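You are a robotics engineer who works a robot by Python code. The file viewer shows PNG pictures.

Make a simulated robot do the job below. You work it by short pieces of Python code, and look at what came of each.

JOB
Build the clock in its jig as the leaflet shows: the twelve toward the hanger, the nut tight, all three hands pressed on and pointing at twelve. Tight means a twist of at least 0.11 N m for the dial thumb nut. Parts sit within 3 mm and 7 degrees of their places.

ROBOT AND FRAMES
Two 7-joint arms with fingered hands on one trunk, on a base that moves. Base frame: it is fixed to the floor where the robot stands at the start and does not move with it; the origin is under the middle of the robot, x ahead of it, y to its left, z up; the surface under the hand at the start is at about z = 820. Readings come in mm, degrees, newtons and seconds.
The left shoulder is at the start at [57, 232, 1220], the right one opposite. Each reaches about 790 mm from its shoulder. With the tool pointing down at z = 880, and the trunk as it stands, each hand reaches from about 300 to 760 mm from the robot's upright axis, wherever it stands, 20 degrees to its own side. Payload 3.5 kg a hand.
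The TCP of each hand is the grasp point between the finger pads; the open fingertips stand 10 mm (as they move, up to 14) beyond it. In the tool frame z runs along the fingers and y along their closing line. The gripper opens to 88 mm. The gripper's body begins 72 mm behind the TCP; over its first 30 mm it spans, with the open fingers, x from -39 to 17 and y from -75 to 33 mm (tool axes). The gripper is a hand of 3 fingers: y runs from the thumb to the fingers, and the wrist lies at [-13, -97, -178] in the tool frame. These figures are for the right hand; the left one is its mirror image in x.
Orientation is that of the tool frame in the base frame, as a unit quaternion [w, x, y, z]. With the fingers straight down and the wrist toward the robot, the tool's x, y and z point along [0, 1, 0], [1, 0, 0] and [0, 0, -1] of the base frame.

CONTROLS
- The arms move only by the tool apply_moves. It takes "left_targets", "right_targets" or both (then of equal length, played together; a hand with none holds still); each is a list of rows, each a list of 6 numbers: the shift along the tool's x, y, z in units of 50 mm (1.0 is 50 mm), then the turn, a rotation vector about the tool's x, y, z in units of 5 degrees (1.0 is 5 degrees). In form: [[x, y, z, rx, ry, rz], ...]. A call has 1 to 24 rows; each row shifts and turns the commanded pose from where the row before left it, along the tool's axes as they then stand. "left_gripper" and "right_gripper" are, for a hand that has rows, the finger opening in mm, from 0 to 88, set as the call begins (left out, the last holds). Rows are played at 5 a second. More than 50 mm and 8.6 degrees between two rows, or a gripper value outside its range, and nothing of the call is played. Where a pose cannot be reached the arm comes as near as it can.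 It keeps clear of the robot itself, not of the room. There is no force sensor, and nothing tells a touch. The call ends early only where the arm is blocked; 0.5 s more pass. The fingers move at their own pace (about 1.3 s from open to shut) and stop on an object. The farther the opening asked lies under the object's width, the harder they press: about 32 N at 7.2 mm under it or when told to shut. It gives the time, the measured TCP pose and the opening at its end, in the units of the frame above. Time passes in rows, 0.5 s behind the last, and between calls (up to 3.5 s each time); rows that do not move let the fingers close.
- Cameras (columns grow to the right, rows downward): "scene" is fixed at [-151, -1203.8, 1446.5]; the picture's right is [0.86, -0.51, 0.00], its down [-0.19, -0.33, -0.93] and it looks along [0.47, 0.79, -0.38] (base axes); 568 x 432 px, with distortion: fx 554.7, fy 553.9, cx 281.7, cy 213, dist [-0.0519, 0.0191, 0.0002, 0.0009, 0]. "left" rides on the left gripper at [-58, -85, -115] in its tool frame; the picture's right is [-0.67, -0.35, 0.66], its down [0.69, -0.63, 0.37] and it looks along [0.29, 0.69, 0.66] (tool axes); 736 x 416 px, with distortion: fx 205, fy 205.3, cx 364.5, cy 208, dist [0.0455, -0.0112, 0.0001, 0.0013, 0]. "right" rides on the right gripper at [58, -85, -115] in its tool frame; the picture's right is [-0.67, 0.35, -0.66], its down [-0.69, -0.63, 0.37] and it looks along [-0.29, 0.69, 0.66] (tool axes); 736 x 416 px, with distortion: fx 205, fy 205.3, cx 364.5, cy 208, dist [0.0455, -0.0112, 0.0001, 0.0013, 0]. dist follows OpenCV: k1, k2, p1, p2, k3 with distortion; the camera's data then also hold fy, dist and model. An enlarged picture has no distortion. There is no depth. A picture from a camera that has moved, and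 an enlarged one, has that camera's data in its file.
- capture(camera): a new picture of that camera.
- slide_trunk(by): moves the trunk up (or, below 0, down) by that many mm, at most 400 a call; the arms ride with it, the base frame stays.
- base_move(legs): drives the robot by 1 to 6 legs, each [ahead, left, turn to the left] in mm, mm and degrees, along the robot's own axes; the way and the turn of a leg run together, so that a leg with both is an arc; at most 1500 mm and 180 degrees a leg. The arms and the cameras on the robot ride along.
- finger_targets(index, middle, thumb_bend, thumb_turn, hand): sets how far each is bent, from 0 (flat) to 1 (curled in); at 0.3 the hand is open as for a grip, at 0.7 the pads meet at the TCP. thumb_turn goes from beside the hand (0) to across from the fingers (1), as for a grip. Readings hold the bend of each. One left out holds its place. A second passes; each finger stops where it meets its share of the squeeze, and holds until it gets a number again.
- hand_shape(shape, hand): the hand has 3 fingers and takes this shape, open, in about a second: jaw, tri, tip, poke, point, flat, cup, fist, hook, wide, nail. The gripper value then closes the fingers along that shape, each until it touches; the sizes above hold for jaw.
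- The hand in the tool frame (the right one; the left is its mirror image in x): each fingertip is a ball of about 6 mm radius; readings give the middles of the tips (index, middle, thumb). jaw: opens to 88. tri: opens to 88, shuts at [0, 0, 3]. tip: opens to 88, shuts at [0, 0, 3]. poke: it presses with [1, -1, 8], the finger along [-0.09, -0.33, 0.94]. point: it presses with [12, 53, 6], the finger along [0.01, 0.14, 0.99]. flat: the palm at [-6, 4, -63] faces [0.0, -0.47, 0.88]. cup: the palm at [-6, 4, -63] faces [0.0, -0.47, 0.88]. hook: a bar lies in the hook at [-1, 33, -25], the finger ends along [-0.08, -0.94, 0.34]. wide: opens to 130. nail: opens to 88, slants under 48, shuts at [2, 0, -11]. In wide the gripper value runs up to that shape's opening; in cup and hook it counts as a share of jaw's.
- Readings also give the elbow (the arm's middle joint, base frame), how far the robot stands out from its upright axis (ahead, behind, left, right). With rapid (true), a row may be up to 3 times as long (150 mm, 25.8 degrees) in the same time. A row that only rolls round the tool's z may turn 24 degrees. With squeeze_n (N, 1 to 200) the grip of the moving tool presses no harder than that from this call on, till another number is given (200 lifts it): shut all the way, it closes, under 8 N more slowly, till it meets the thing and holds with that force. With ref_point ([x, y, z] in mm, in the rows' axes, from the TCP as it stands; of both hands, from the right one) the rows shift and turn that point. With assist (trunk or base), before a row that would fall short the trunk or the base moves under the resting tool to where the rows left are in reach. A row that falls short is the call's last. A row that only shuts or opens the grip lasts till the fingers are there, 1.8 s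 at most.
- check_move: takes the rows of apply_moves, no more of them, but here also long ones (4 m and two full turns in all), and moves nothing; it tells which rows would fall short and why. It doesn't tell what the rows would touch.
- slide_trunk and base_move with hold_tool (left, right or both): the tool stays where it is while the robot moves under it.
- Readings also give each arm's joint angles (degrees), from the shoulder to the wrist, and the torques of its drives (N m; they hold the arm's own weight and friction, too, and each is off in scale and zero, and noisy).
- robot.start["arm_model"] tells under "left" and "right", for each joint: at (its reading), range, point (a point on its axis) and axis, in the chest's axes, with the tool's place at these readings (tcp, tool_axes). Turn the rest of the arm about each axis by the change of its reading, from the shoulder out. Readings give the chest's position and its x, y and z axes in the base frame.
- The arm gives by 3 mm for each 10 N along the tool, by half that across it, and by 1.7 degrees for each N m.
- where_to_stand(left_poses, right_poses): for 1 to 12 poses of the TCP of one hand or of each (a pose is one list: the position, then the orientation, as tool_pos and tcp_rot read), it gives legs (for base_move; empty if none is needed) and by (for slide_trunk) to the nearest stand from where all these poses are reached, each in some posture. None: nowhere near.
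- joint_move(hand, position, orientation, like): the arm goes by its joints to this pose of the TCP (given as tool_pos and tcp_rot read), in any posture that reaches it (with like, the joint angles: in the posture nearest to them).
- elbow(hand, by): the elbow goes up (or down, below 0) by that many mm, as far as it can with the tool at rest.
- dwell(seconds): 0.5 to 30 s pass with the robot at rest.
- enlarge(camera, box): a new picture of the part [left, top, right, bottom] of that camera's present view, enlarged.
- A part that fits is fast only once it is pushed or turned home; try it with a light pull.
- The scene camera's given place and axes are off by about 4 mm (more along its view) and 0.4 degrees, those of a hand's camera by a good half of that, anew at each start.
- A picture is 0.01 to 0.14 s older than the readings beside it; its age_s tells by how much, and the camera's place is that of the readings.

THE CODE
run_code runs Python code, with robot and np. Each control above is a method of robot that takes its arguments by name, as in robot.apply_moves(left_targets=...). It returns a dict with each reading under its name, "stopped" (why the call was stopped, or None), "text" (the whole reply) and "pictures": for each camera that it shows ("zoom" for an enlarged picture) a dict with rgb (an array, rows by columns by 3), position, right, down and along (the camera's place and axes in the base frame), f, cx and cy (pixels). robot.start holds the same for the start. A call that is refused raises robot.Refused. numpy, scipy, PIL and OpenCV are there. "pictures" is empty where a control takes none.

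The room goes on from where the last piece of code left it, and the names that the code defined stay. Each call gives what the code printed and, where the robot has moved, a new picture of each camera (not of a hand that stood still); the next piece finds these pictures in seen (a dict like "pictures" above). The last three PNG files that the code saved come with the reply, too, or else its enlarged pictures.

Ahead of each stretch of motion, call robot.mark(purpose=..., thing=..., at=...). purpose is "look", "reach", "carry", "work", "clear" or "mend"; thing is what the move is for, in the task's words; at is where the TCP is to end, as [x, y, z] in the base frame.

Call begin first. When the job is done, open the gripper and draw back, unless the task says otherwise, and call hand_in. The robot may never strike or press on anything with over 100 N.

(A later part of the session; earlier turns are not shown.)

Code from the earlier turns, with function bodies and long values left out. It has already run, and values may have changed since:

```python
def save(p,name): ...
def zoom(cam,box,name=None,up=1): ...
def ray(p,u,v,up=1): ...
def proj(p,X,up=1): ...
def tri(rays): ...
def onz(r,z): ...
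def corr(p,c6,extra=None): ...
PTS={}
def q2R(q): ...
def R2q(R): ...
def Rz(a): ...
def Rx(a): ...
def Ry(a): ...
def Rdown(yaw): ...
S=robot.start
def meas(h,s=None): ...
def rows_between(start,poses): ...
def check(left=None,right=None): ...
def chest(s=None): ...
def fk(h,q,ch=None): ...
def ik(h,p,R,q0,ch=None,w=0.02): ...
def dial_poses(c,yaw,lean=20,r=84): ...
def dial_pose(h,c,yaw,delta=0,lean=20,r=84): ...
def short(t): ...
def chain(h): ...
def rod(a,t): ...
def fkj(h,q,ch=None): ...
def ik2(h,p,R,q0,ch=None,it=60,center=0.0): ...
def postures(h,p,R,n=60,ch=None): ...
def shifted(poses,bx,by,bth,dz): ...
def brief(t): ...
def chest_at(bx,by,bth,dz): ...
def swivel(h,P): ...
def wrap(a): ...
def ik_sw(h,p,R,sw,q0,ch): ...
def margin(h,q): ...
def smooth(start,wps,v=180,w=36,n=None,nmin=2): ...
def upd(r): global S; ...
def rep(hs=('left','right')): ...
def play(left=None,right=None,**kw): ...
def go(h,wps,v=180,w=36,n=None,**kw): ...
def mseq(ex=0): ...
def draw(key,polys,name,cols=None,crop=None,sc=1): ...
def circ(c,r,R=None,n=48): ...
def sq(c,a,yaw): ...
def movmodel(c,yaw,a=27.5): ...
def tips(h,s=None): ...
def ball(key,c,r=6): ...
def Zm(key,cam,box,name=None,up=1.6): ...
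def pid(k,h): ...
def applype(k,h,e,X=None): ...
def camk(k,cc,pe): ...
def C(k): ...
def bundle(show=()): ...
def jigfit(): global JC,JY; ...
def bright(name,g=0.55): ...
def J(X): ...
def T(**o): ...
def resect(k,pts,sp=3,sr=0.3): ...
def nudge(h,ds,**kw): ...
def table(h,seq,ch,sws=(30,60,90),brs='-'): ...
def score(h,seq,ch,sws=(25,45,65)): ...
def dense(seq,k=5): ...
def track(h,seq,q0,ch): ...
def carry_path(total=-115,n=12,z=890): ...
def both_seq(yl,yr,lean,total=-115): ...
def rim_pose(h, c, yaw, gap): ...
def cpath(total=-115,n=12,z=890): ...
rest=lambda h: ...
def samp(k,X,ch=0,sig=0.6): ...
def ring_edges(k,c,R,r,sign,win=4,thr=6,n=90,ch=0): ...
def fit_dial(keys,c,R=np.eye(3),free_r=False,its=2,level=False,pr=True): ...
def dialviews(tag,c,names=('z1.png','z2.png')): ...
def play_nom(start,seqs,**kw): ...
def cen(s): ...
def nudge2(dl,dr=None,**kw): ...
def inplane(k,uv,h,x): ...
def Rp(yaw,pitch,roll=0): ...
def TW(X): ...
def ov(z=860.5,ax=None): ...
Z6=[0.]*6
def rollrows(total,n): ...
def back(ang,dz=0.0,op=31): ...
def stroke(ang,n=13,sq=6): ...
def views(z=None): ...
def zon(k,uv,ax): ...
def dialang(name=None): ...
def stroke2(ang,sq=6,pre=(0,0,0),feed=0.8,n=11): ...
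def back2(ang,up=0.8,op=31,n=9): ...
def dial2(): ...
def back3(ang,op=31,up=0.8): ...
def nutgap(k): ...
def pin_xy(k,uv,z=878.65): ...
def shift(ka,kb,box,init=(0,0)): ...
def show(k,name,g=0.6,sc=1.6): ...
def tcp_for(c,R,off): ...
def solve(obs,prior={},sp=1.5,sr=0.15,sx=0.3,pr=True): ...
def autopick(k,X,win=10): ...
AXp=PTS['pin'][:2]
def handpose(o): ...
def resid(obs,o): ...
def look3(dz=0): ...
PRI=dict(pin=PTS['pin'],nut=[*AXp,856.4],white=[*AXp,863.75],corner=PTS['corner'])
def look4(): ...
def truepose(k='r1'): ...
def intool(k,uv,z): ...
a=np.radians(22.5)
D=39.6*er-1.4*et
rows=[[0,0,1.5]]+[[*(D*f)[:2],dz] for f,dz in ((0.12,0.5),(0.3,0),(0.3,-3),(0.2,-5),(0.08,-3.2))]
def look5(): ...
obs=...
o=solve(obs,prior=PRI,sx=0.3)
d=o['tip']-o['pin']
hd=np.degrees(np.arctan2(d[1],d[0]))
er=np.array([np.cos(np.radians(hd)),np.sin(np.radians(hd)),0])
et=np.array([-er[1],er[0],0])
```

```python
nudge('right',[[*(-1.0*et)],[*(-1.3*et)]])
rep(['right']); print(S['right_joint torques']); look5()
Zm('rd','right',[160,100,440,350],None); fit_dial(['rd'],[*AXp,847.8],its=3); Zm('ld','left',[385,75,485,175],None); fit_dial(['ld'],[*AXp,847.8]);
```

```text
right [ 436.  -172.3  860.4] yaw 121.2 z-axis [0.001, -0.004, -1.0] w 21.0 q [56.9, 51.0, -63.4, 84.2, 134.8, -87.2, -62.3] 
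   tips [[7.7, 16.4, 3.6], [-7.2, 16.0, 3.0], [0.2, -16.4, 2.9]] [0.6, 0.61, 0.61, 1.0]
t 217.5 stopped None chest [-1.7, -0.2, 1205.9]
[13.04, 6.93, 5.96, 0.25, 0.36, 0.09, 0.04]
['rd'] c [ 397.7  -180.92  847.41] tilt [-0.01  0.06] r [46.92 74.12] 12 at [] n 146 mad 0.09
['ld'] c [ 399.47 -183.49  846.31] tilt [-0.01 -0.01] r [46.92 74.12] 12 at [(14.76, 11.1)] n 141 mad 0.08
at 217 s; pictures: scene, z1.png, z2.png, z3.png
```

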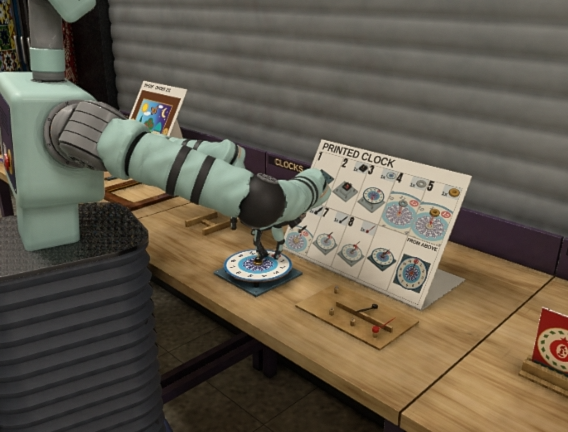

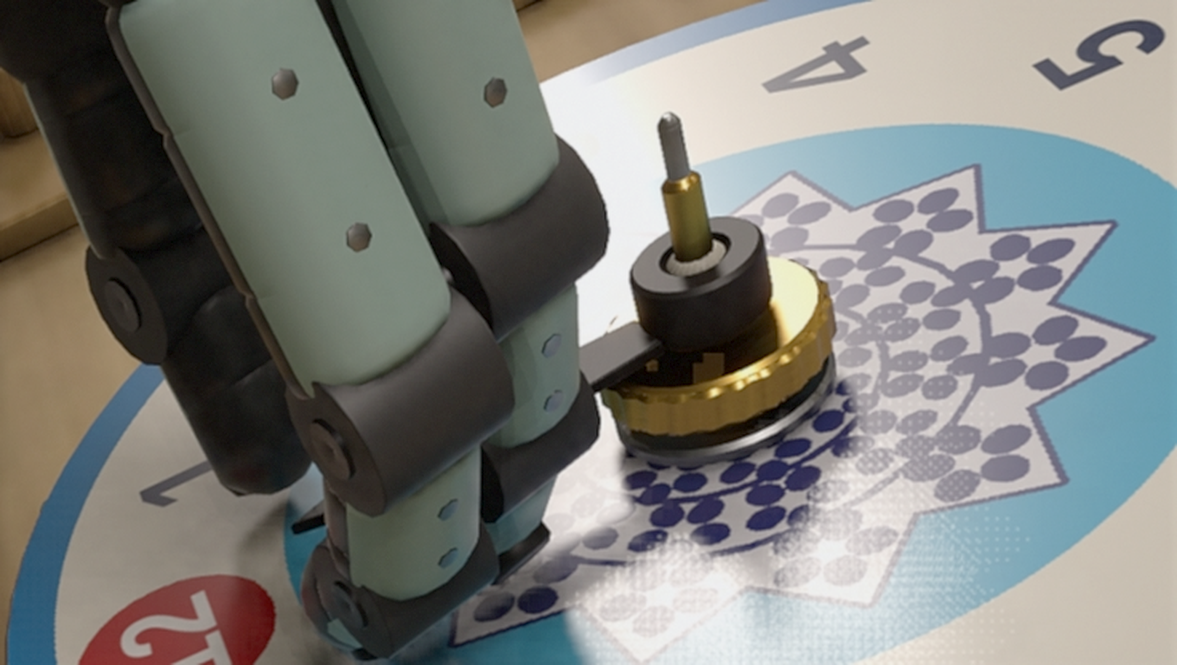

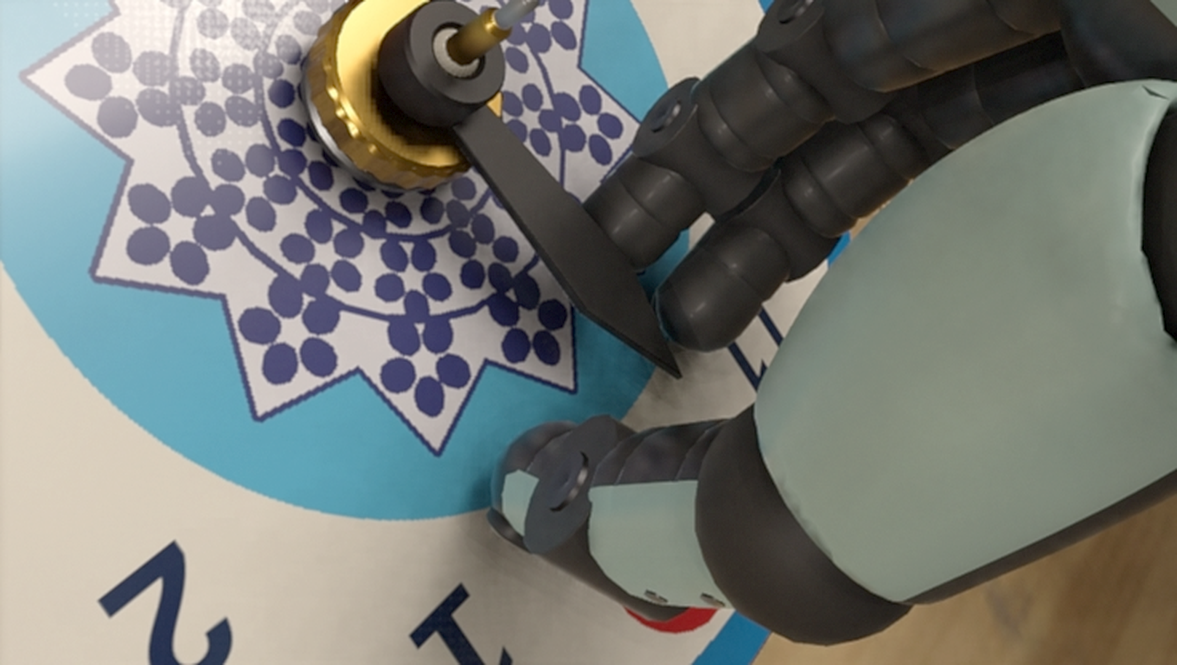

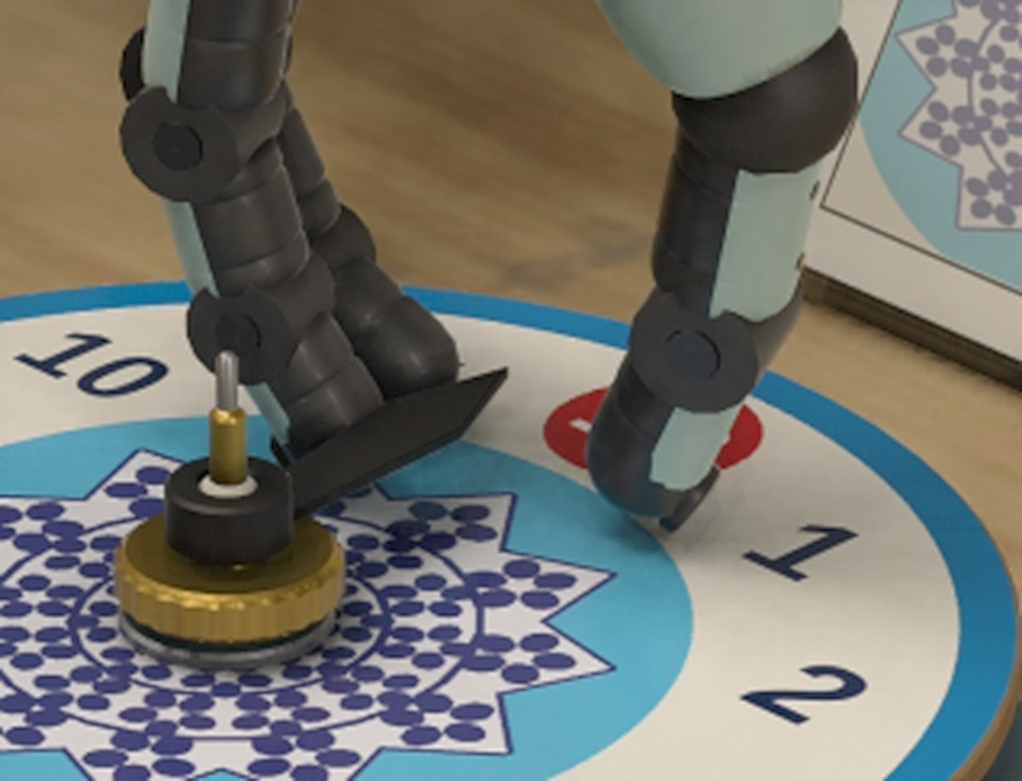

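```python
nudge('right',[[*(-1.0*et)],[*(-1.0*et)]])
rep(['right']); print(S['right_joint torques']); look5()
Zm('ld','left',[385,75,485,175],None); fit_dial(['ld'],[*AXp,847.8]);
```

```text
right [ 436.2 -174.1  859.9] yaw 121.2 z-axis [0.001, -0.004, -1.0] w 20.4 q [56.9, 51.1, -63.3, 83.9, 135.0, -87.4, -62.6] 
   tips [[7.9, 17.1, 4.2], [-7.2, 16.0, 3.0], [0.2, -16.4, 2.9]] [0.59, 0.61, 0.61, 1.0]
t 218.3 stopped None chest [-1.8, 0.0, 1205.9]
[12.78, 7.29, 5.91, 0.16, 0.19, 0.05, 0.04]
['ld'] c [ 399.52 -183.62  846.62] tilt [ 0.15 -0.69] r [46.92 74.12] 12 at [(14.76, 11.1)] n 140 mad 0.09
at 218 s; pictures: scene, z1.png, z2.png, z3.png
```

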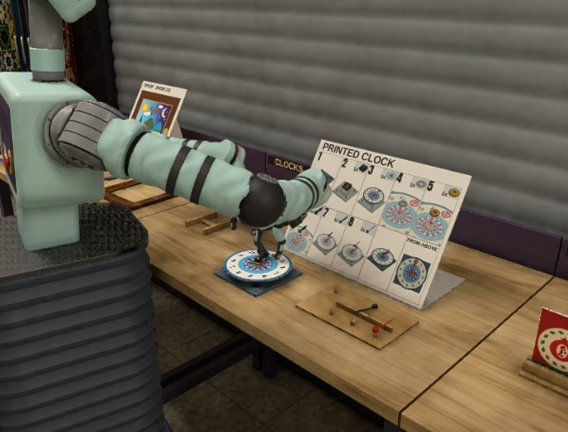

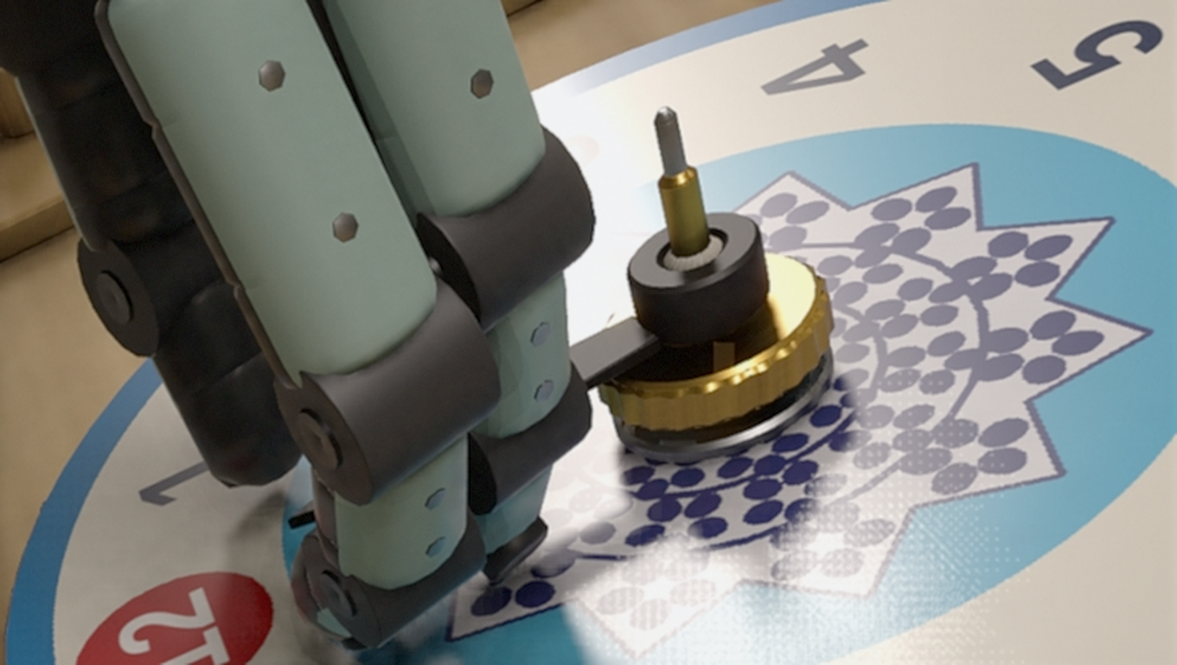

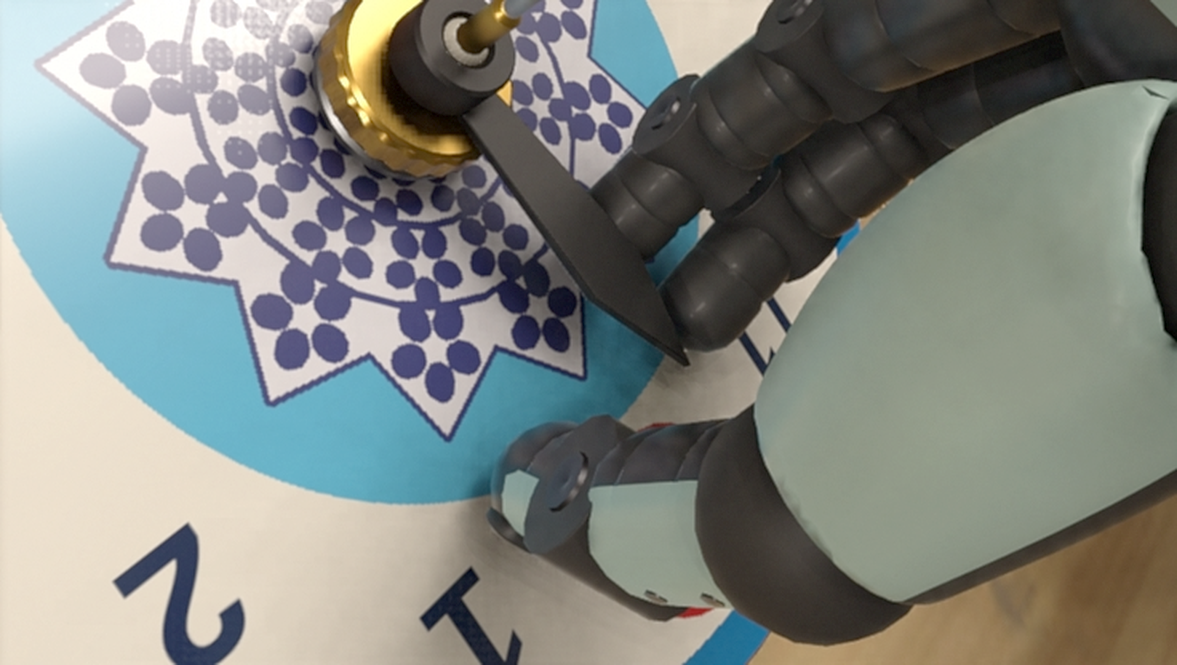

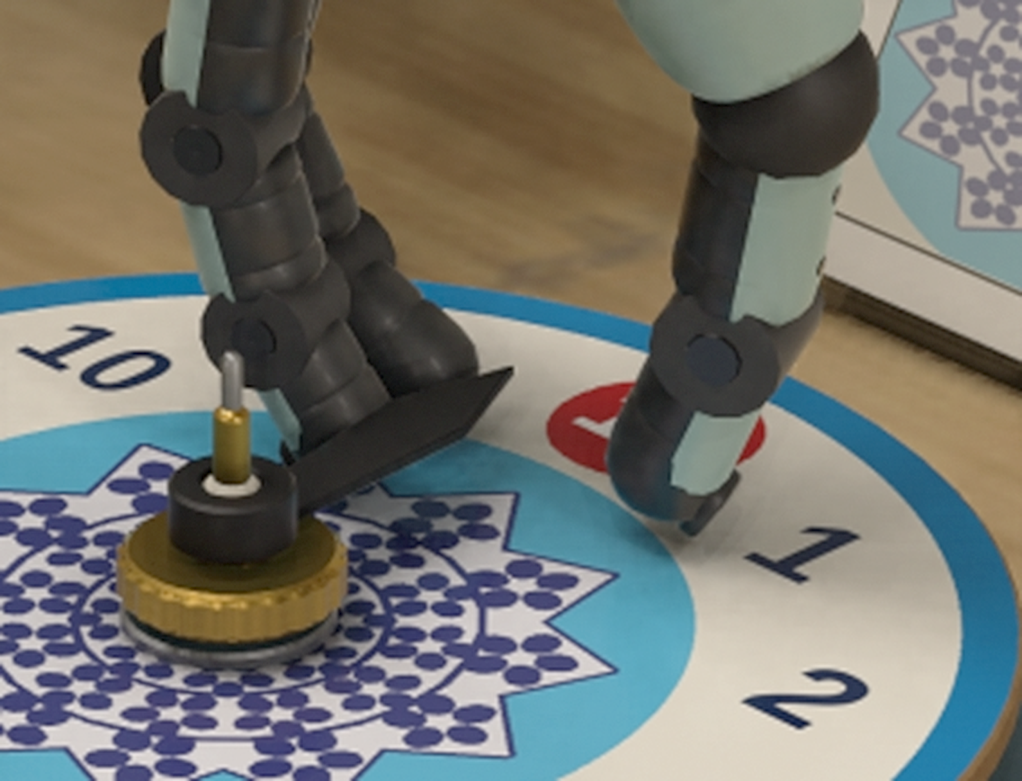

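```python
p,Rt=meas('right')
A3=np.array([*AXp,0]); cur=np.array([39.6,-5.7])
def rel(u,v): return p+(u-cur[0])*er+(v-cur[1])*et
wp=[(rel(37,-1.8),Rz(-2)@Rt),(rel(25,-1.2),Rz(-21)@Rt),(rel(10.2,-1.0),Rz(-42)@Rt)]
go('right',wp,w=36,grip=32)
rep(['right']); look5()
```

```text
right [ 408.4 -180.7  858.7] yaw 79.3 z-axis [-0.005, -0.006, -1.0] w 32.7 q [47.7, 65.6, -63.7, 108.1, 105.0, -50.4, -25.3] 
   tips [[7.4, 22.6, 2.7], [-7.1, 22.6, 3.1], [0.0, -22.9, 1.5]] [0.56, 0.56, 0.56, 1.0]
t 220.3 stopped None chest [-3.1, -1.1, 1205.0]
at 220 s; pictures: scene, right, z1.png, z2.png, z3.png
```

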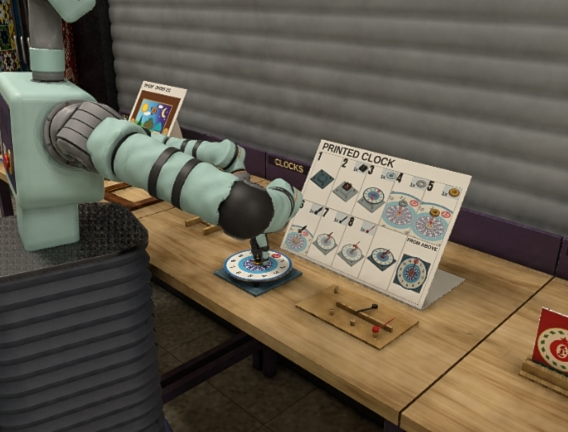

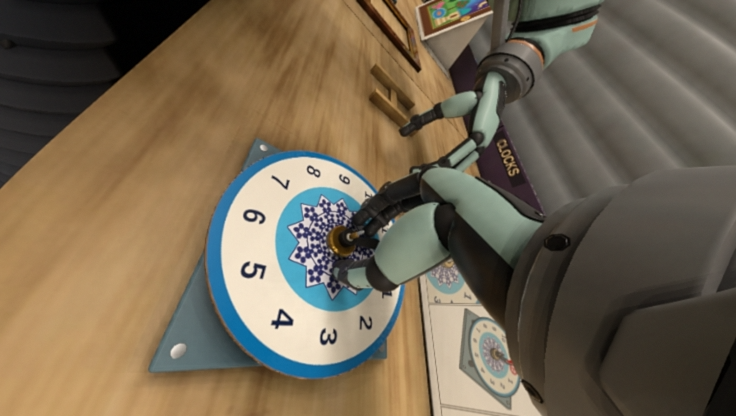

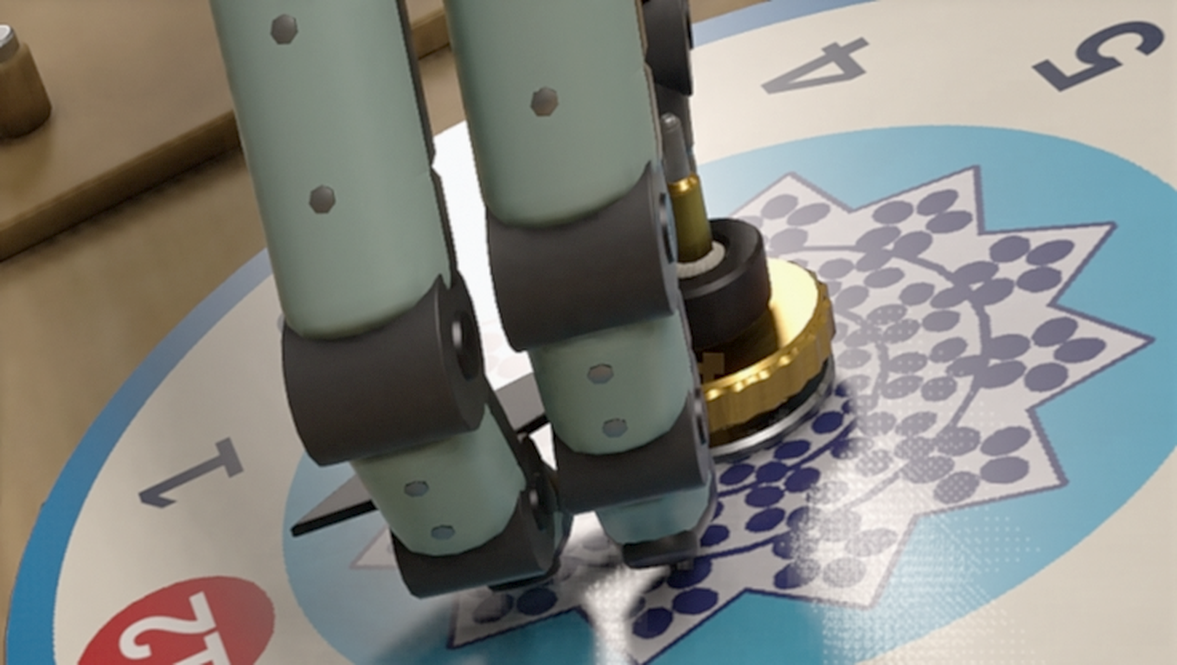

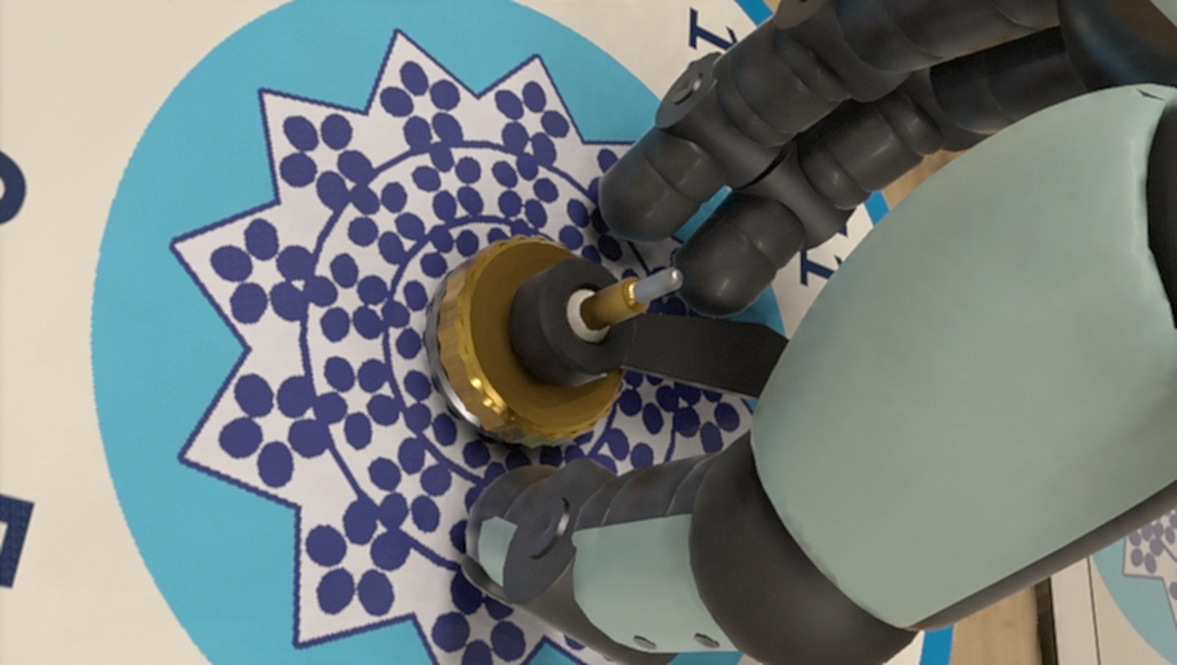

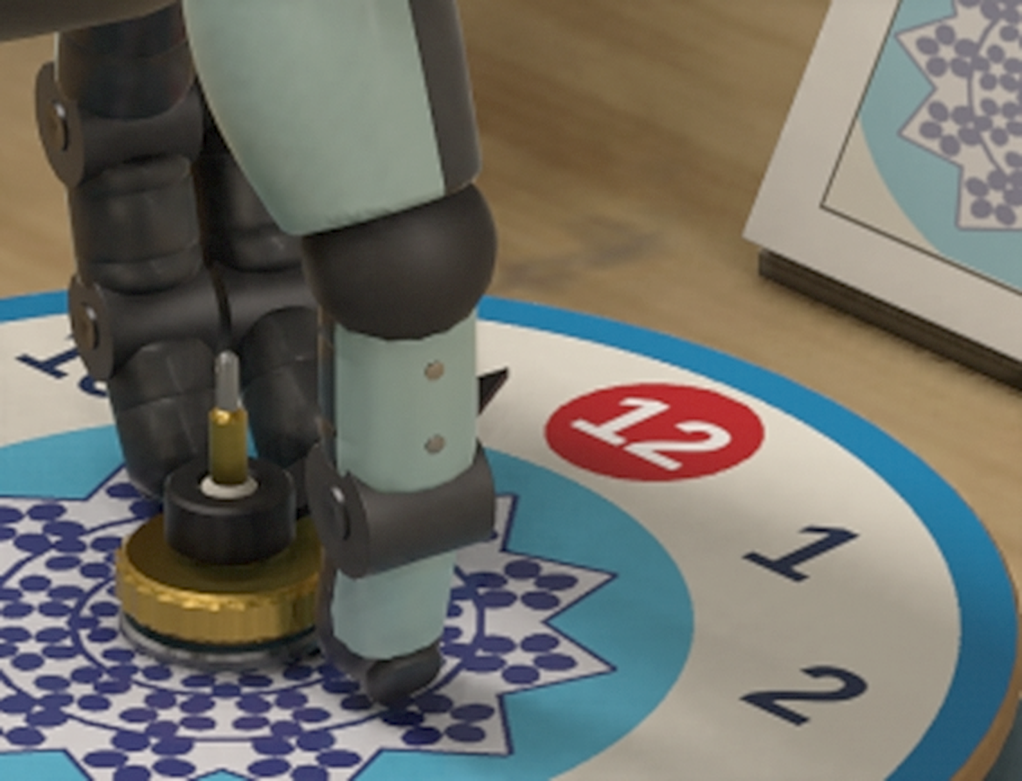

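```python
upd(robot.apply_moves(right_targets=[Z6],right_gripper=18,squeeze_n=14))
rep(['right']); print(S['right_joint torques']); look5()
Zm('ld','left',[385,75,485,175],None); fit_dial(['ld'],[*AXp,847.8]);
```

```text
right [ 409.3 -181.1  858.9] yaw 79.4 z-axis [-0.003, -0.006, -1.0] w 16.9 q [47.7, 65.6, -63.6, 108.0, 105.2, -50.5, -25.5] 
   tips [[6.7, 12.8, 1.6], [-8.0, 9.2, 0.6], [-2.3, -8.9, 0.2]] [0.65, 0.69, 0.63, 1.0]
t 221.8 stopped None chest [-2.0, -1.2, 1206.6]
[9.08, 6.43, 5.06, 2.34, 0.72, 0.31, 0.2]
['ld'] c [ 398.53 -182.15  847.3 ] tilt [-0.52  1.76] r [46.92 74.12] 12 at [(15.19, 11.0)] n 154 mad 0.09
at 222 s; pictures: scene, right, z1.png, z2.png, z3.png
```

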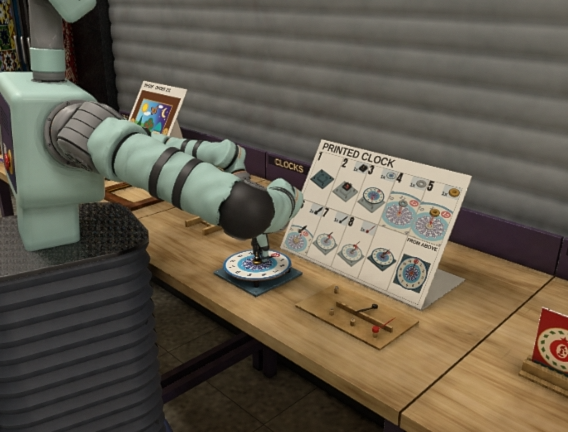

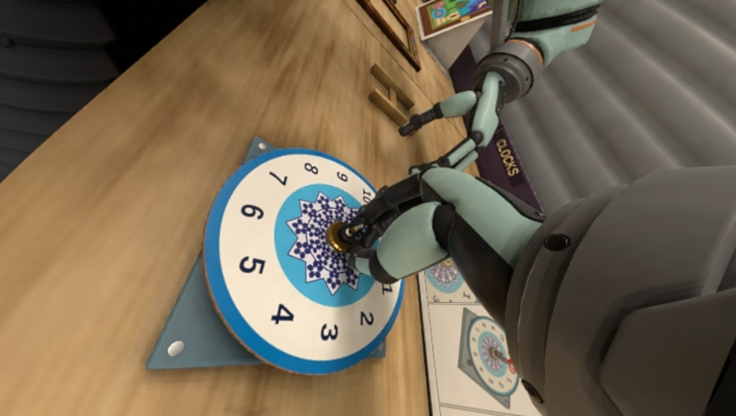

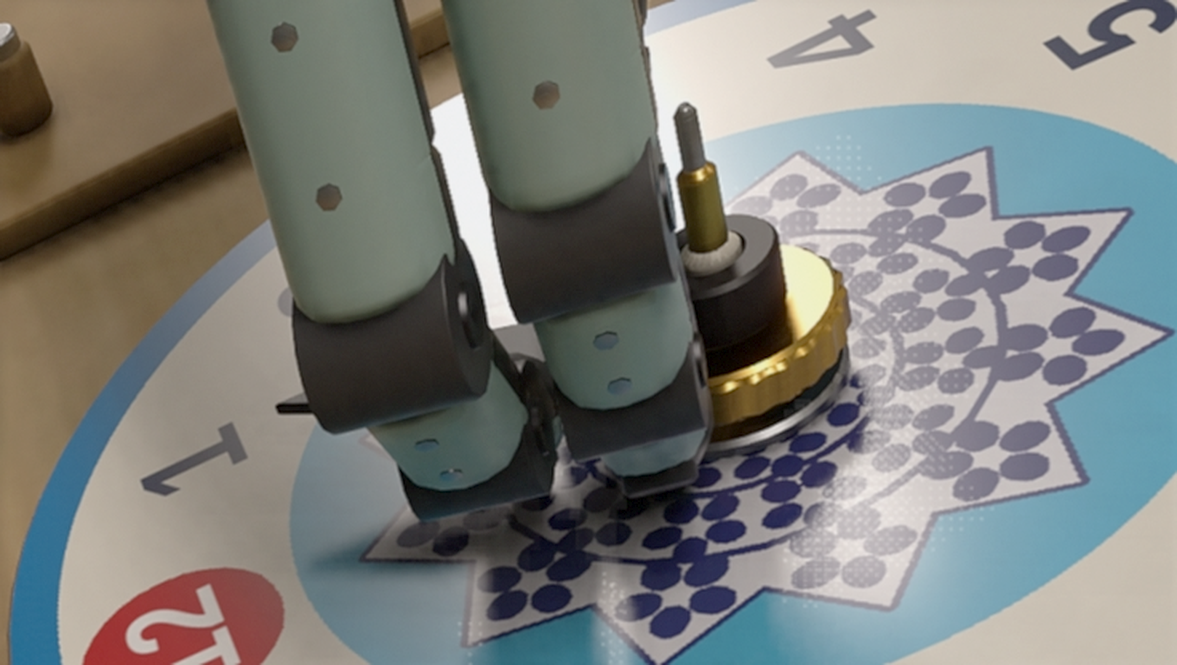

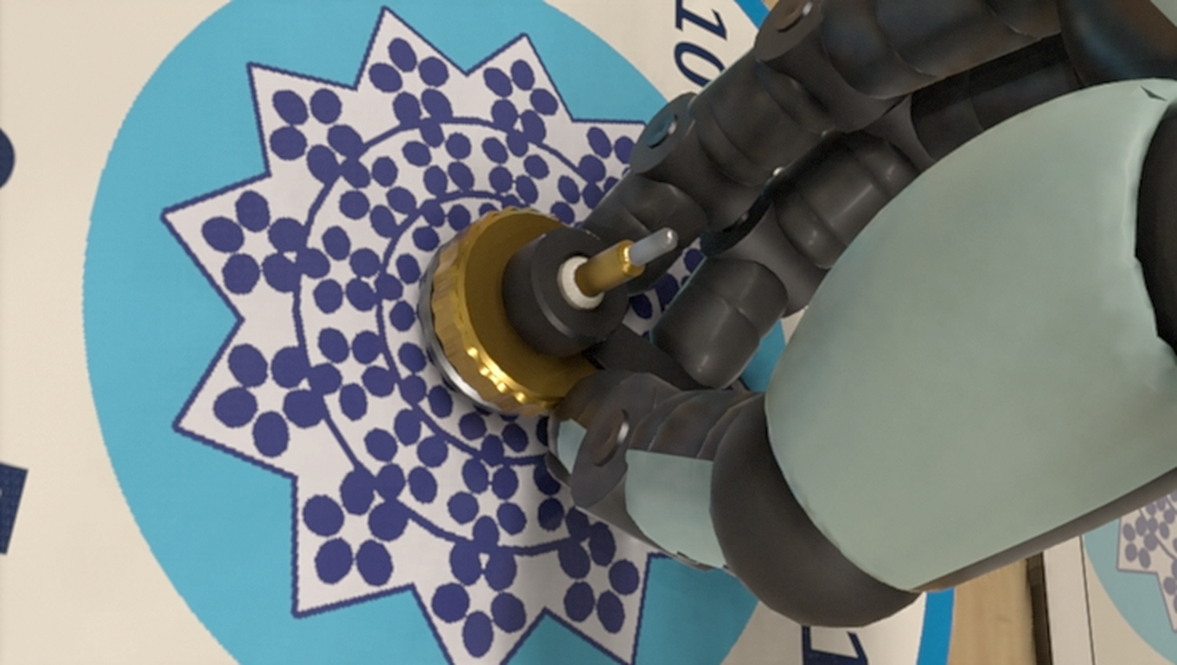

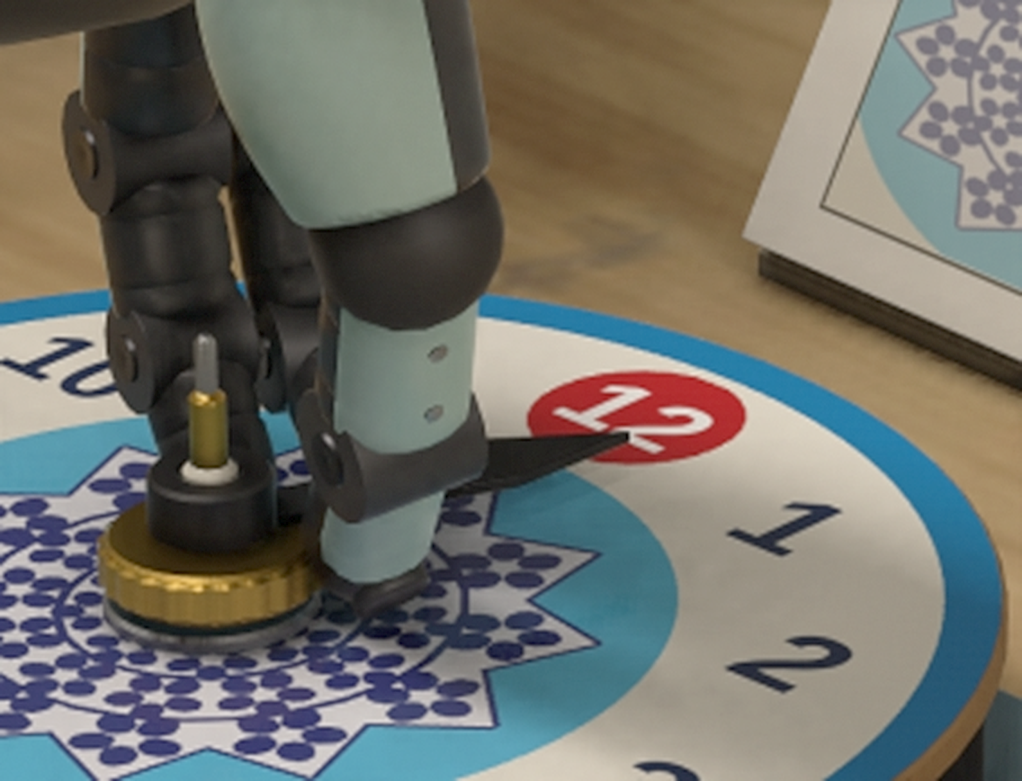

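```python
Zm('sX','scene',[250,250,266,262],None,up=1.8); Zm('lX','left',[412,104,436,128],None)
upd(robot.apply_moves(right_targets=[Z6],right_gripper=32,squeeze_n=200))
rep(['right']); look5()
Zm('ld','left',[385,75,485,175],None); fit_dial(['ld'],[*AXp,847.8]);
```

```text
right [ 408.3 -181.   859.1] yaw 79.4 z-axis [-0.003, -0.006, -1.0] w 32.2 q [47.7, 65.5, -63.7, 108.1, 105.2, -50.5, -25.4] 
   tips [[6.7, 20.0, 3.2], [-8.0, 21.5, 2.4], [-0.4, -22.2, 2.2]] [0.56, 0.56, 0.55, 1.0]
t 223.2 stopped None chest [-2.1, -1.8, 1205.9]
['ld'] c [ 398.67 -182.83  845.81] tilt [-0.06 -0.07] r [46.92 74.12] 12 at [(15.22, 10.9)] n 153 mad 0.09
at 223 s; pictures: scene, right, z1.png, z2.png, z3.png
```

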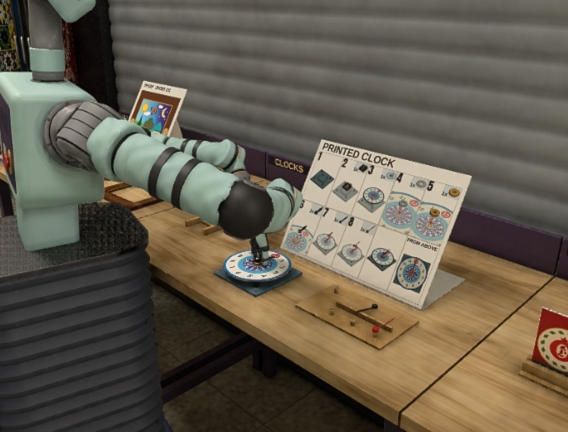

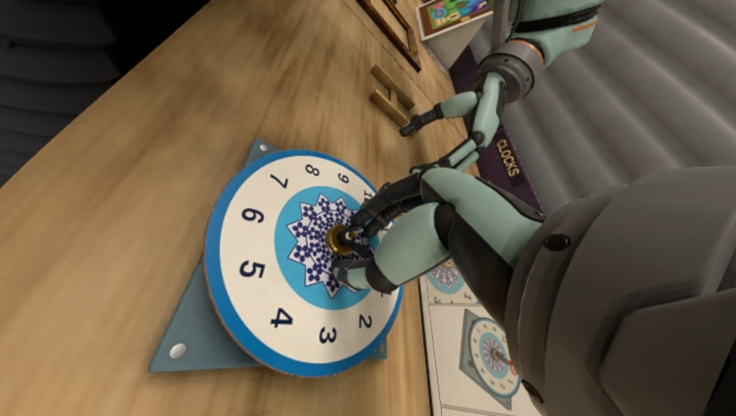

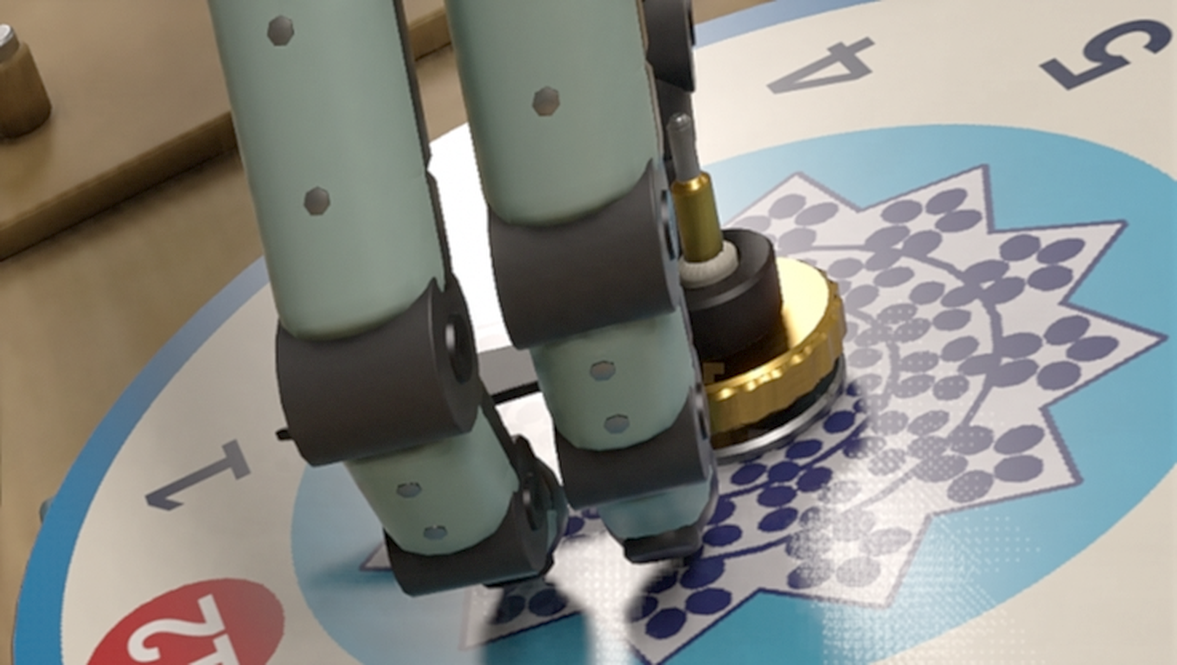

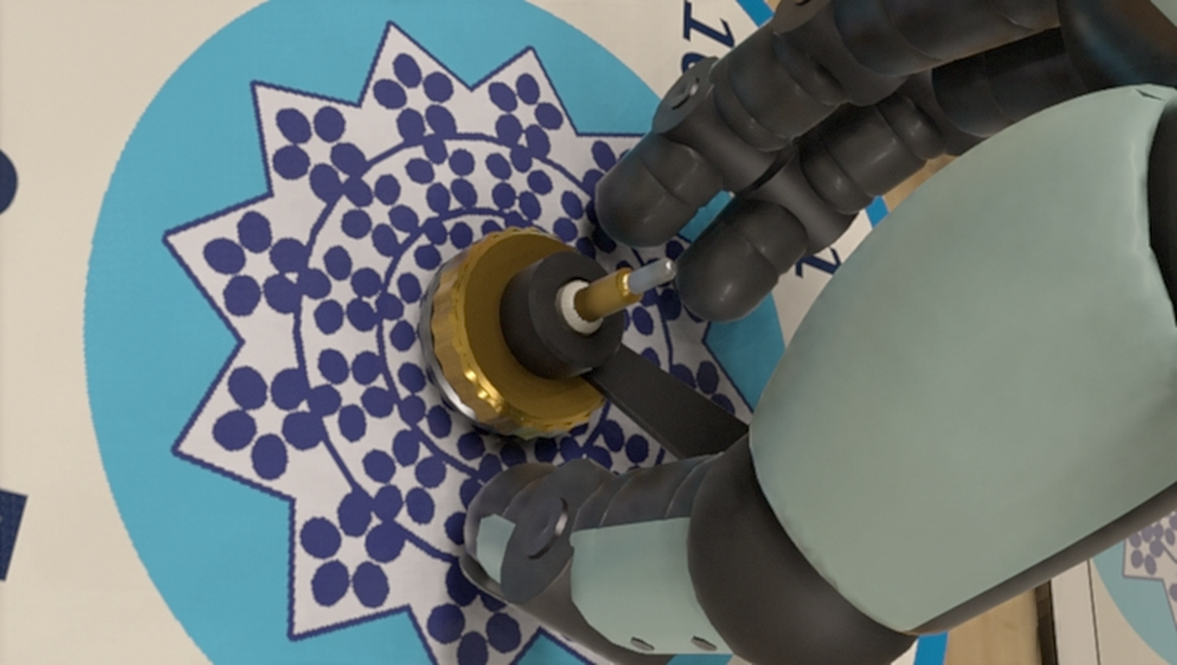

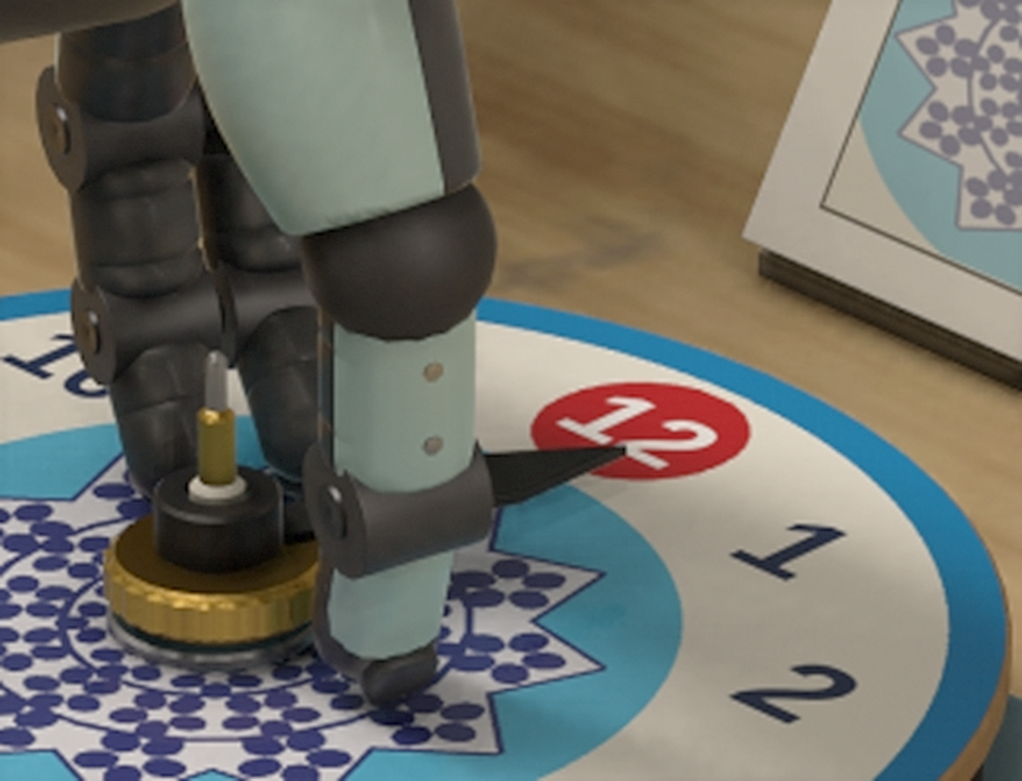

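```python
Zm('s3','scene',[250,250,266,262],'z3.png',up=1.8); bright('z3.png',0.55)
Zm('r3','right',[330,220,368,258],'z2.png'); bright('z2.png',0.55)
Zm('l3','left',[412,104,436,128],'z1.png'); bright('z1.png',0.55)
obs=dict(pin=dict(r1=(671,265),s2=(214,351),l2=(680,115)),tip=dict(l2=(276,432),s2=(625,447)),hub=dict(r1=(577,311),s2=(217,492)),white=dict(s2=(217,484),l2=(708,262)))
o=solve(obs,prior={'pin':PTS['pin']},sx=1.0); d=o['tip']-o['pin']; hd=np.degrees(np.arctan2(d[1],d[0])); print('heading',hd,zon('s2',(217,492),o['pin'][:2]))
```

```text
('right', 408.3, -181.0, 859.1) [ 0.46 -0.09  0.36  0.    0.01 -0.  ]
('left', 444.4, -23.1, 866.4) [ 0.21 -0.86  0.47 -0.01  0.03  0.02]
{'pin': array([ 398.31, -181.11,  878.46]), 'tip': array([ 443.9 , -184.38,  857.77]), 'hub': array([ 398.25, -181.56,  863.05]), 'white': array([ 398.45, -180.95,  863.56])} rms 0.3 max 0.9
heading -4.108639699479455 862.812956419333
at 223 s; pictures: z3.png, z2.png, z1.png
```

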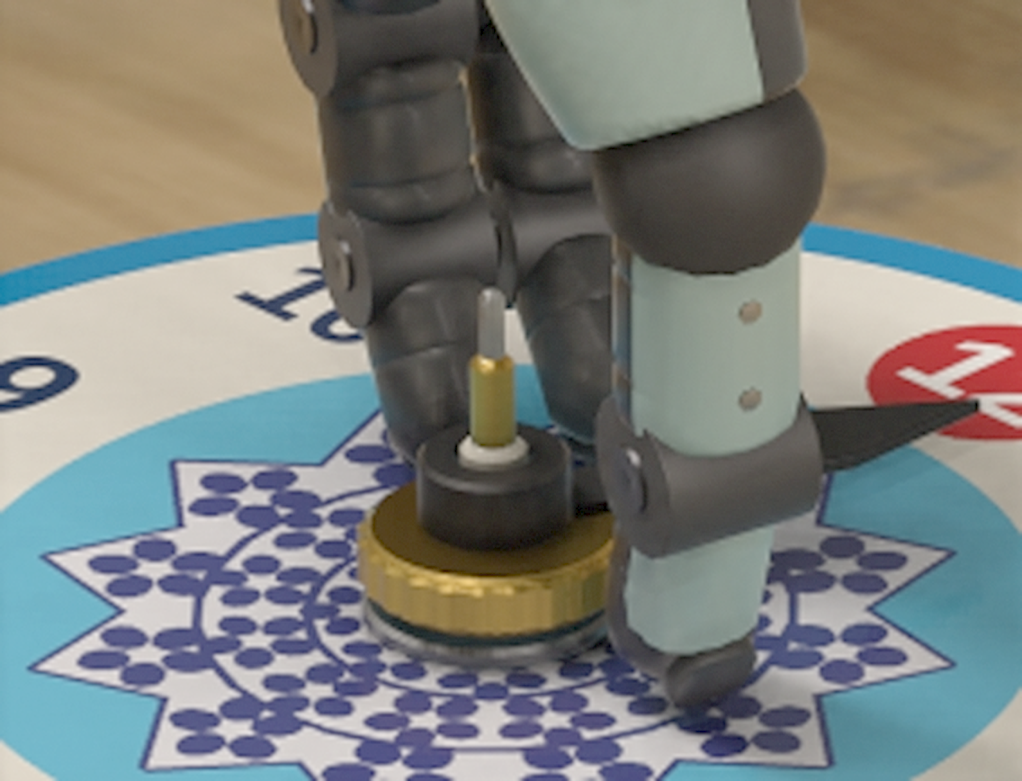

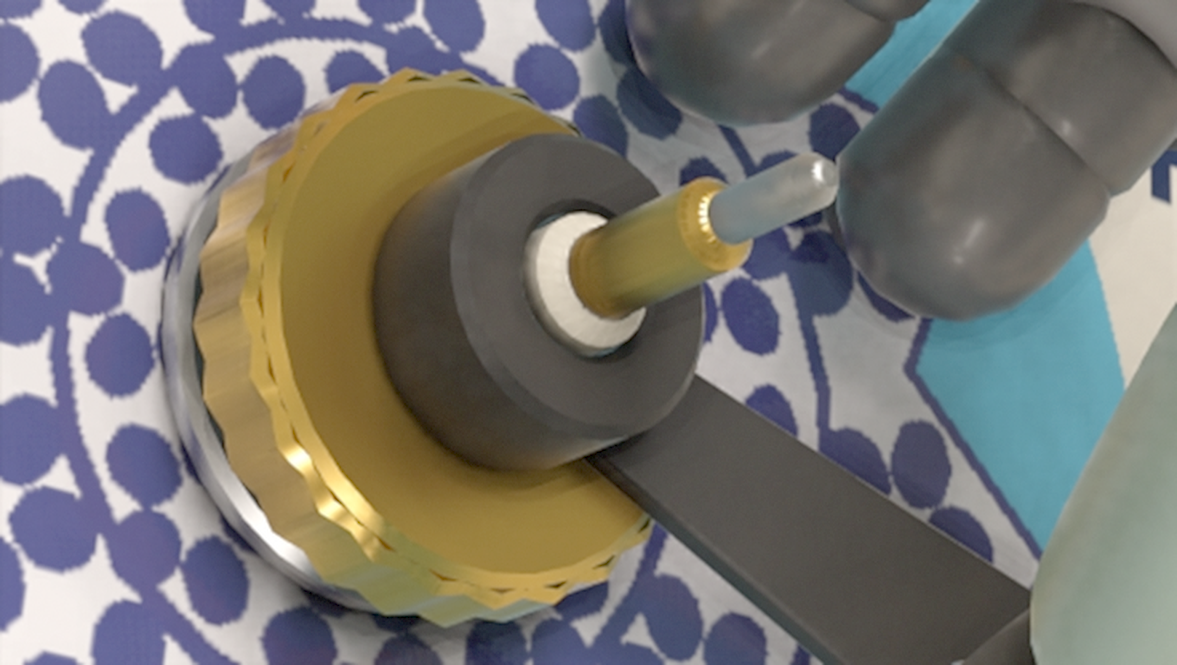

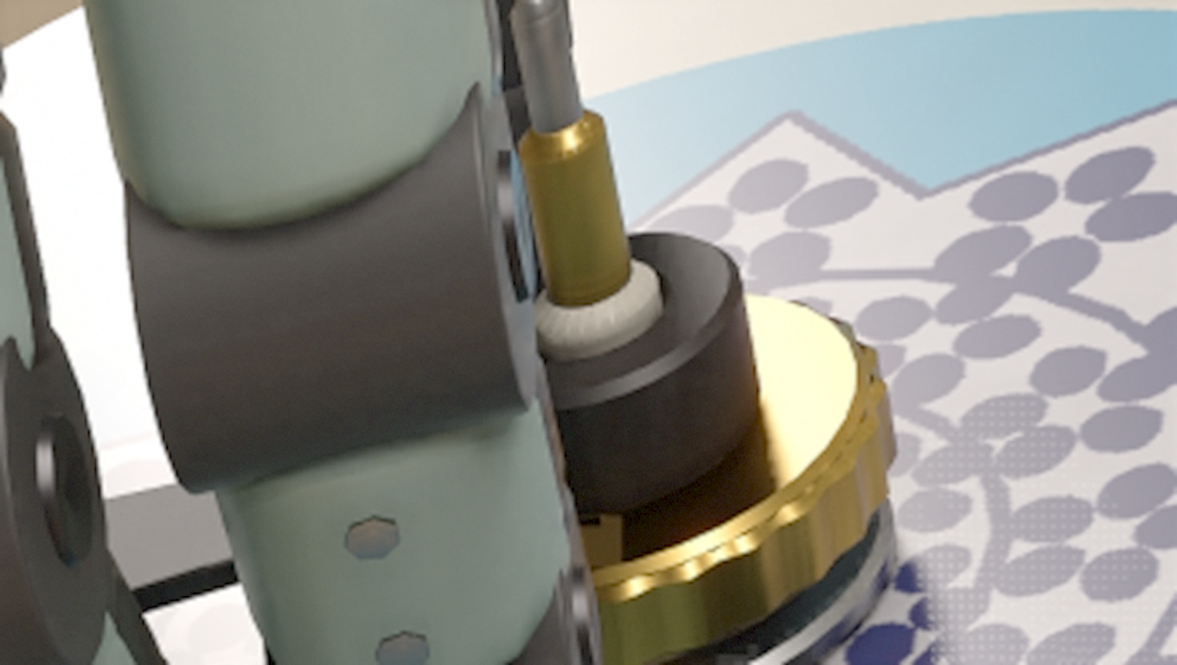

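```python
rep()
look5()
```

```text
left [444.4 -23.1 866.4] yaw -62.1 z-axis [-0.304, -0.163, -0.939] w 49.3 q [52.7, 28.9, -54.7, 85.8, 96.1, -65.7, 12.9] 
   tips [[-5.1, 30.7, 2.8], [9.2, 31.4, 2.6], [-0.8, -30.7, 3.1]] [0.47, 0.48, 0.48, 0.99]
right [ 408.3 -181.   859.1] yaw 79.4 z-axis [-0.003, -0.006, -1.0] w 32.2 q [47.7, 65.5, -63.7, 108.1, 105.2, -50.5, -25.4] 
   tips [[6.7, 20.0, 3.2], [-8.0, 21.5, 2.4], [-0.4, -22.2, 2.2]] [0.56, 0.56, 0.55, 1.0]
t 223.2 stopped None chest [-2.1, -1.8, 1205.9]
at 223 s; pictures: z1.png, z2.png, z3.png
```

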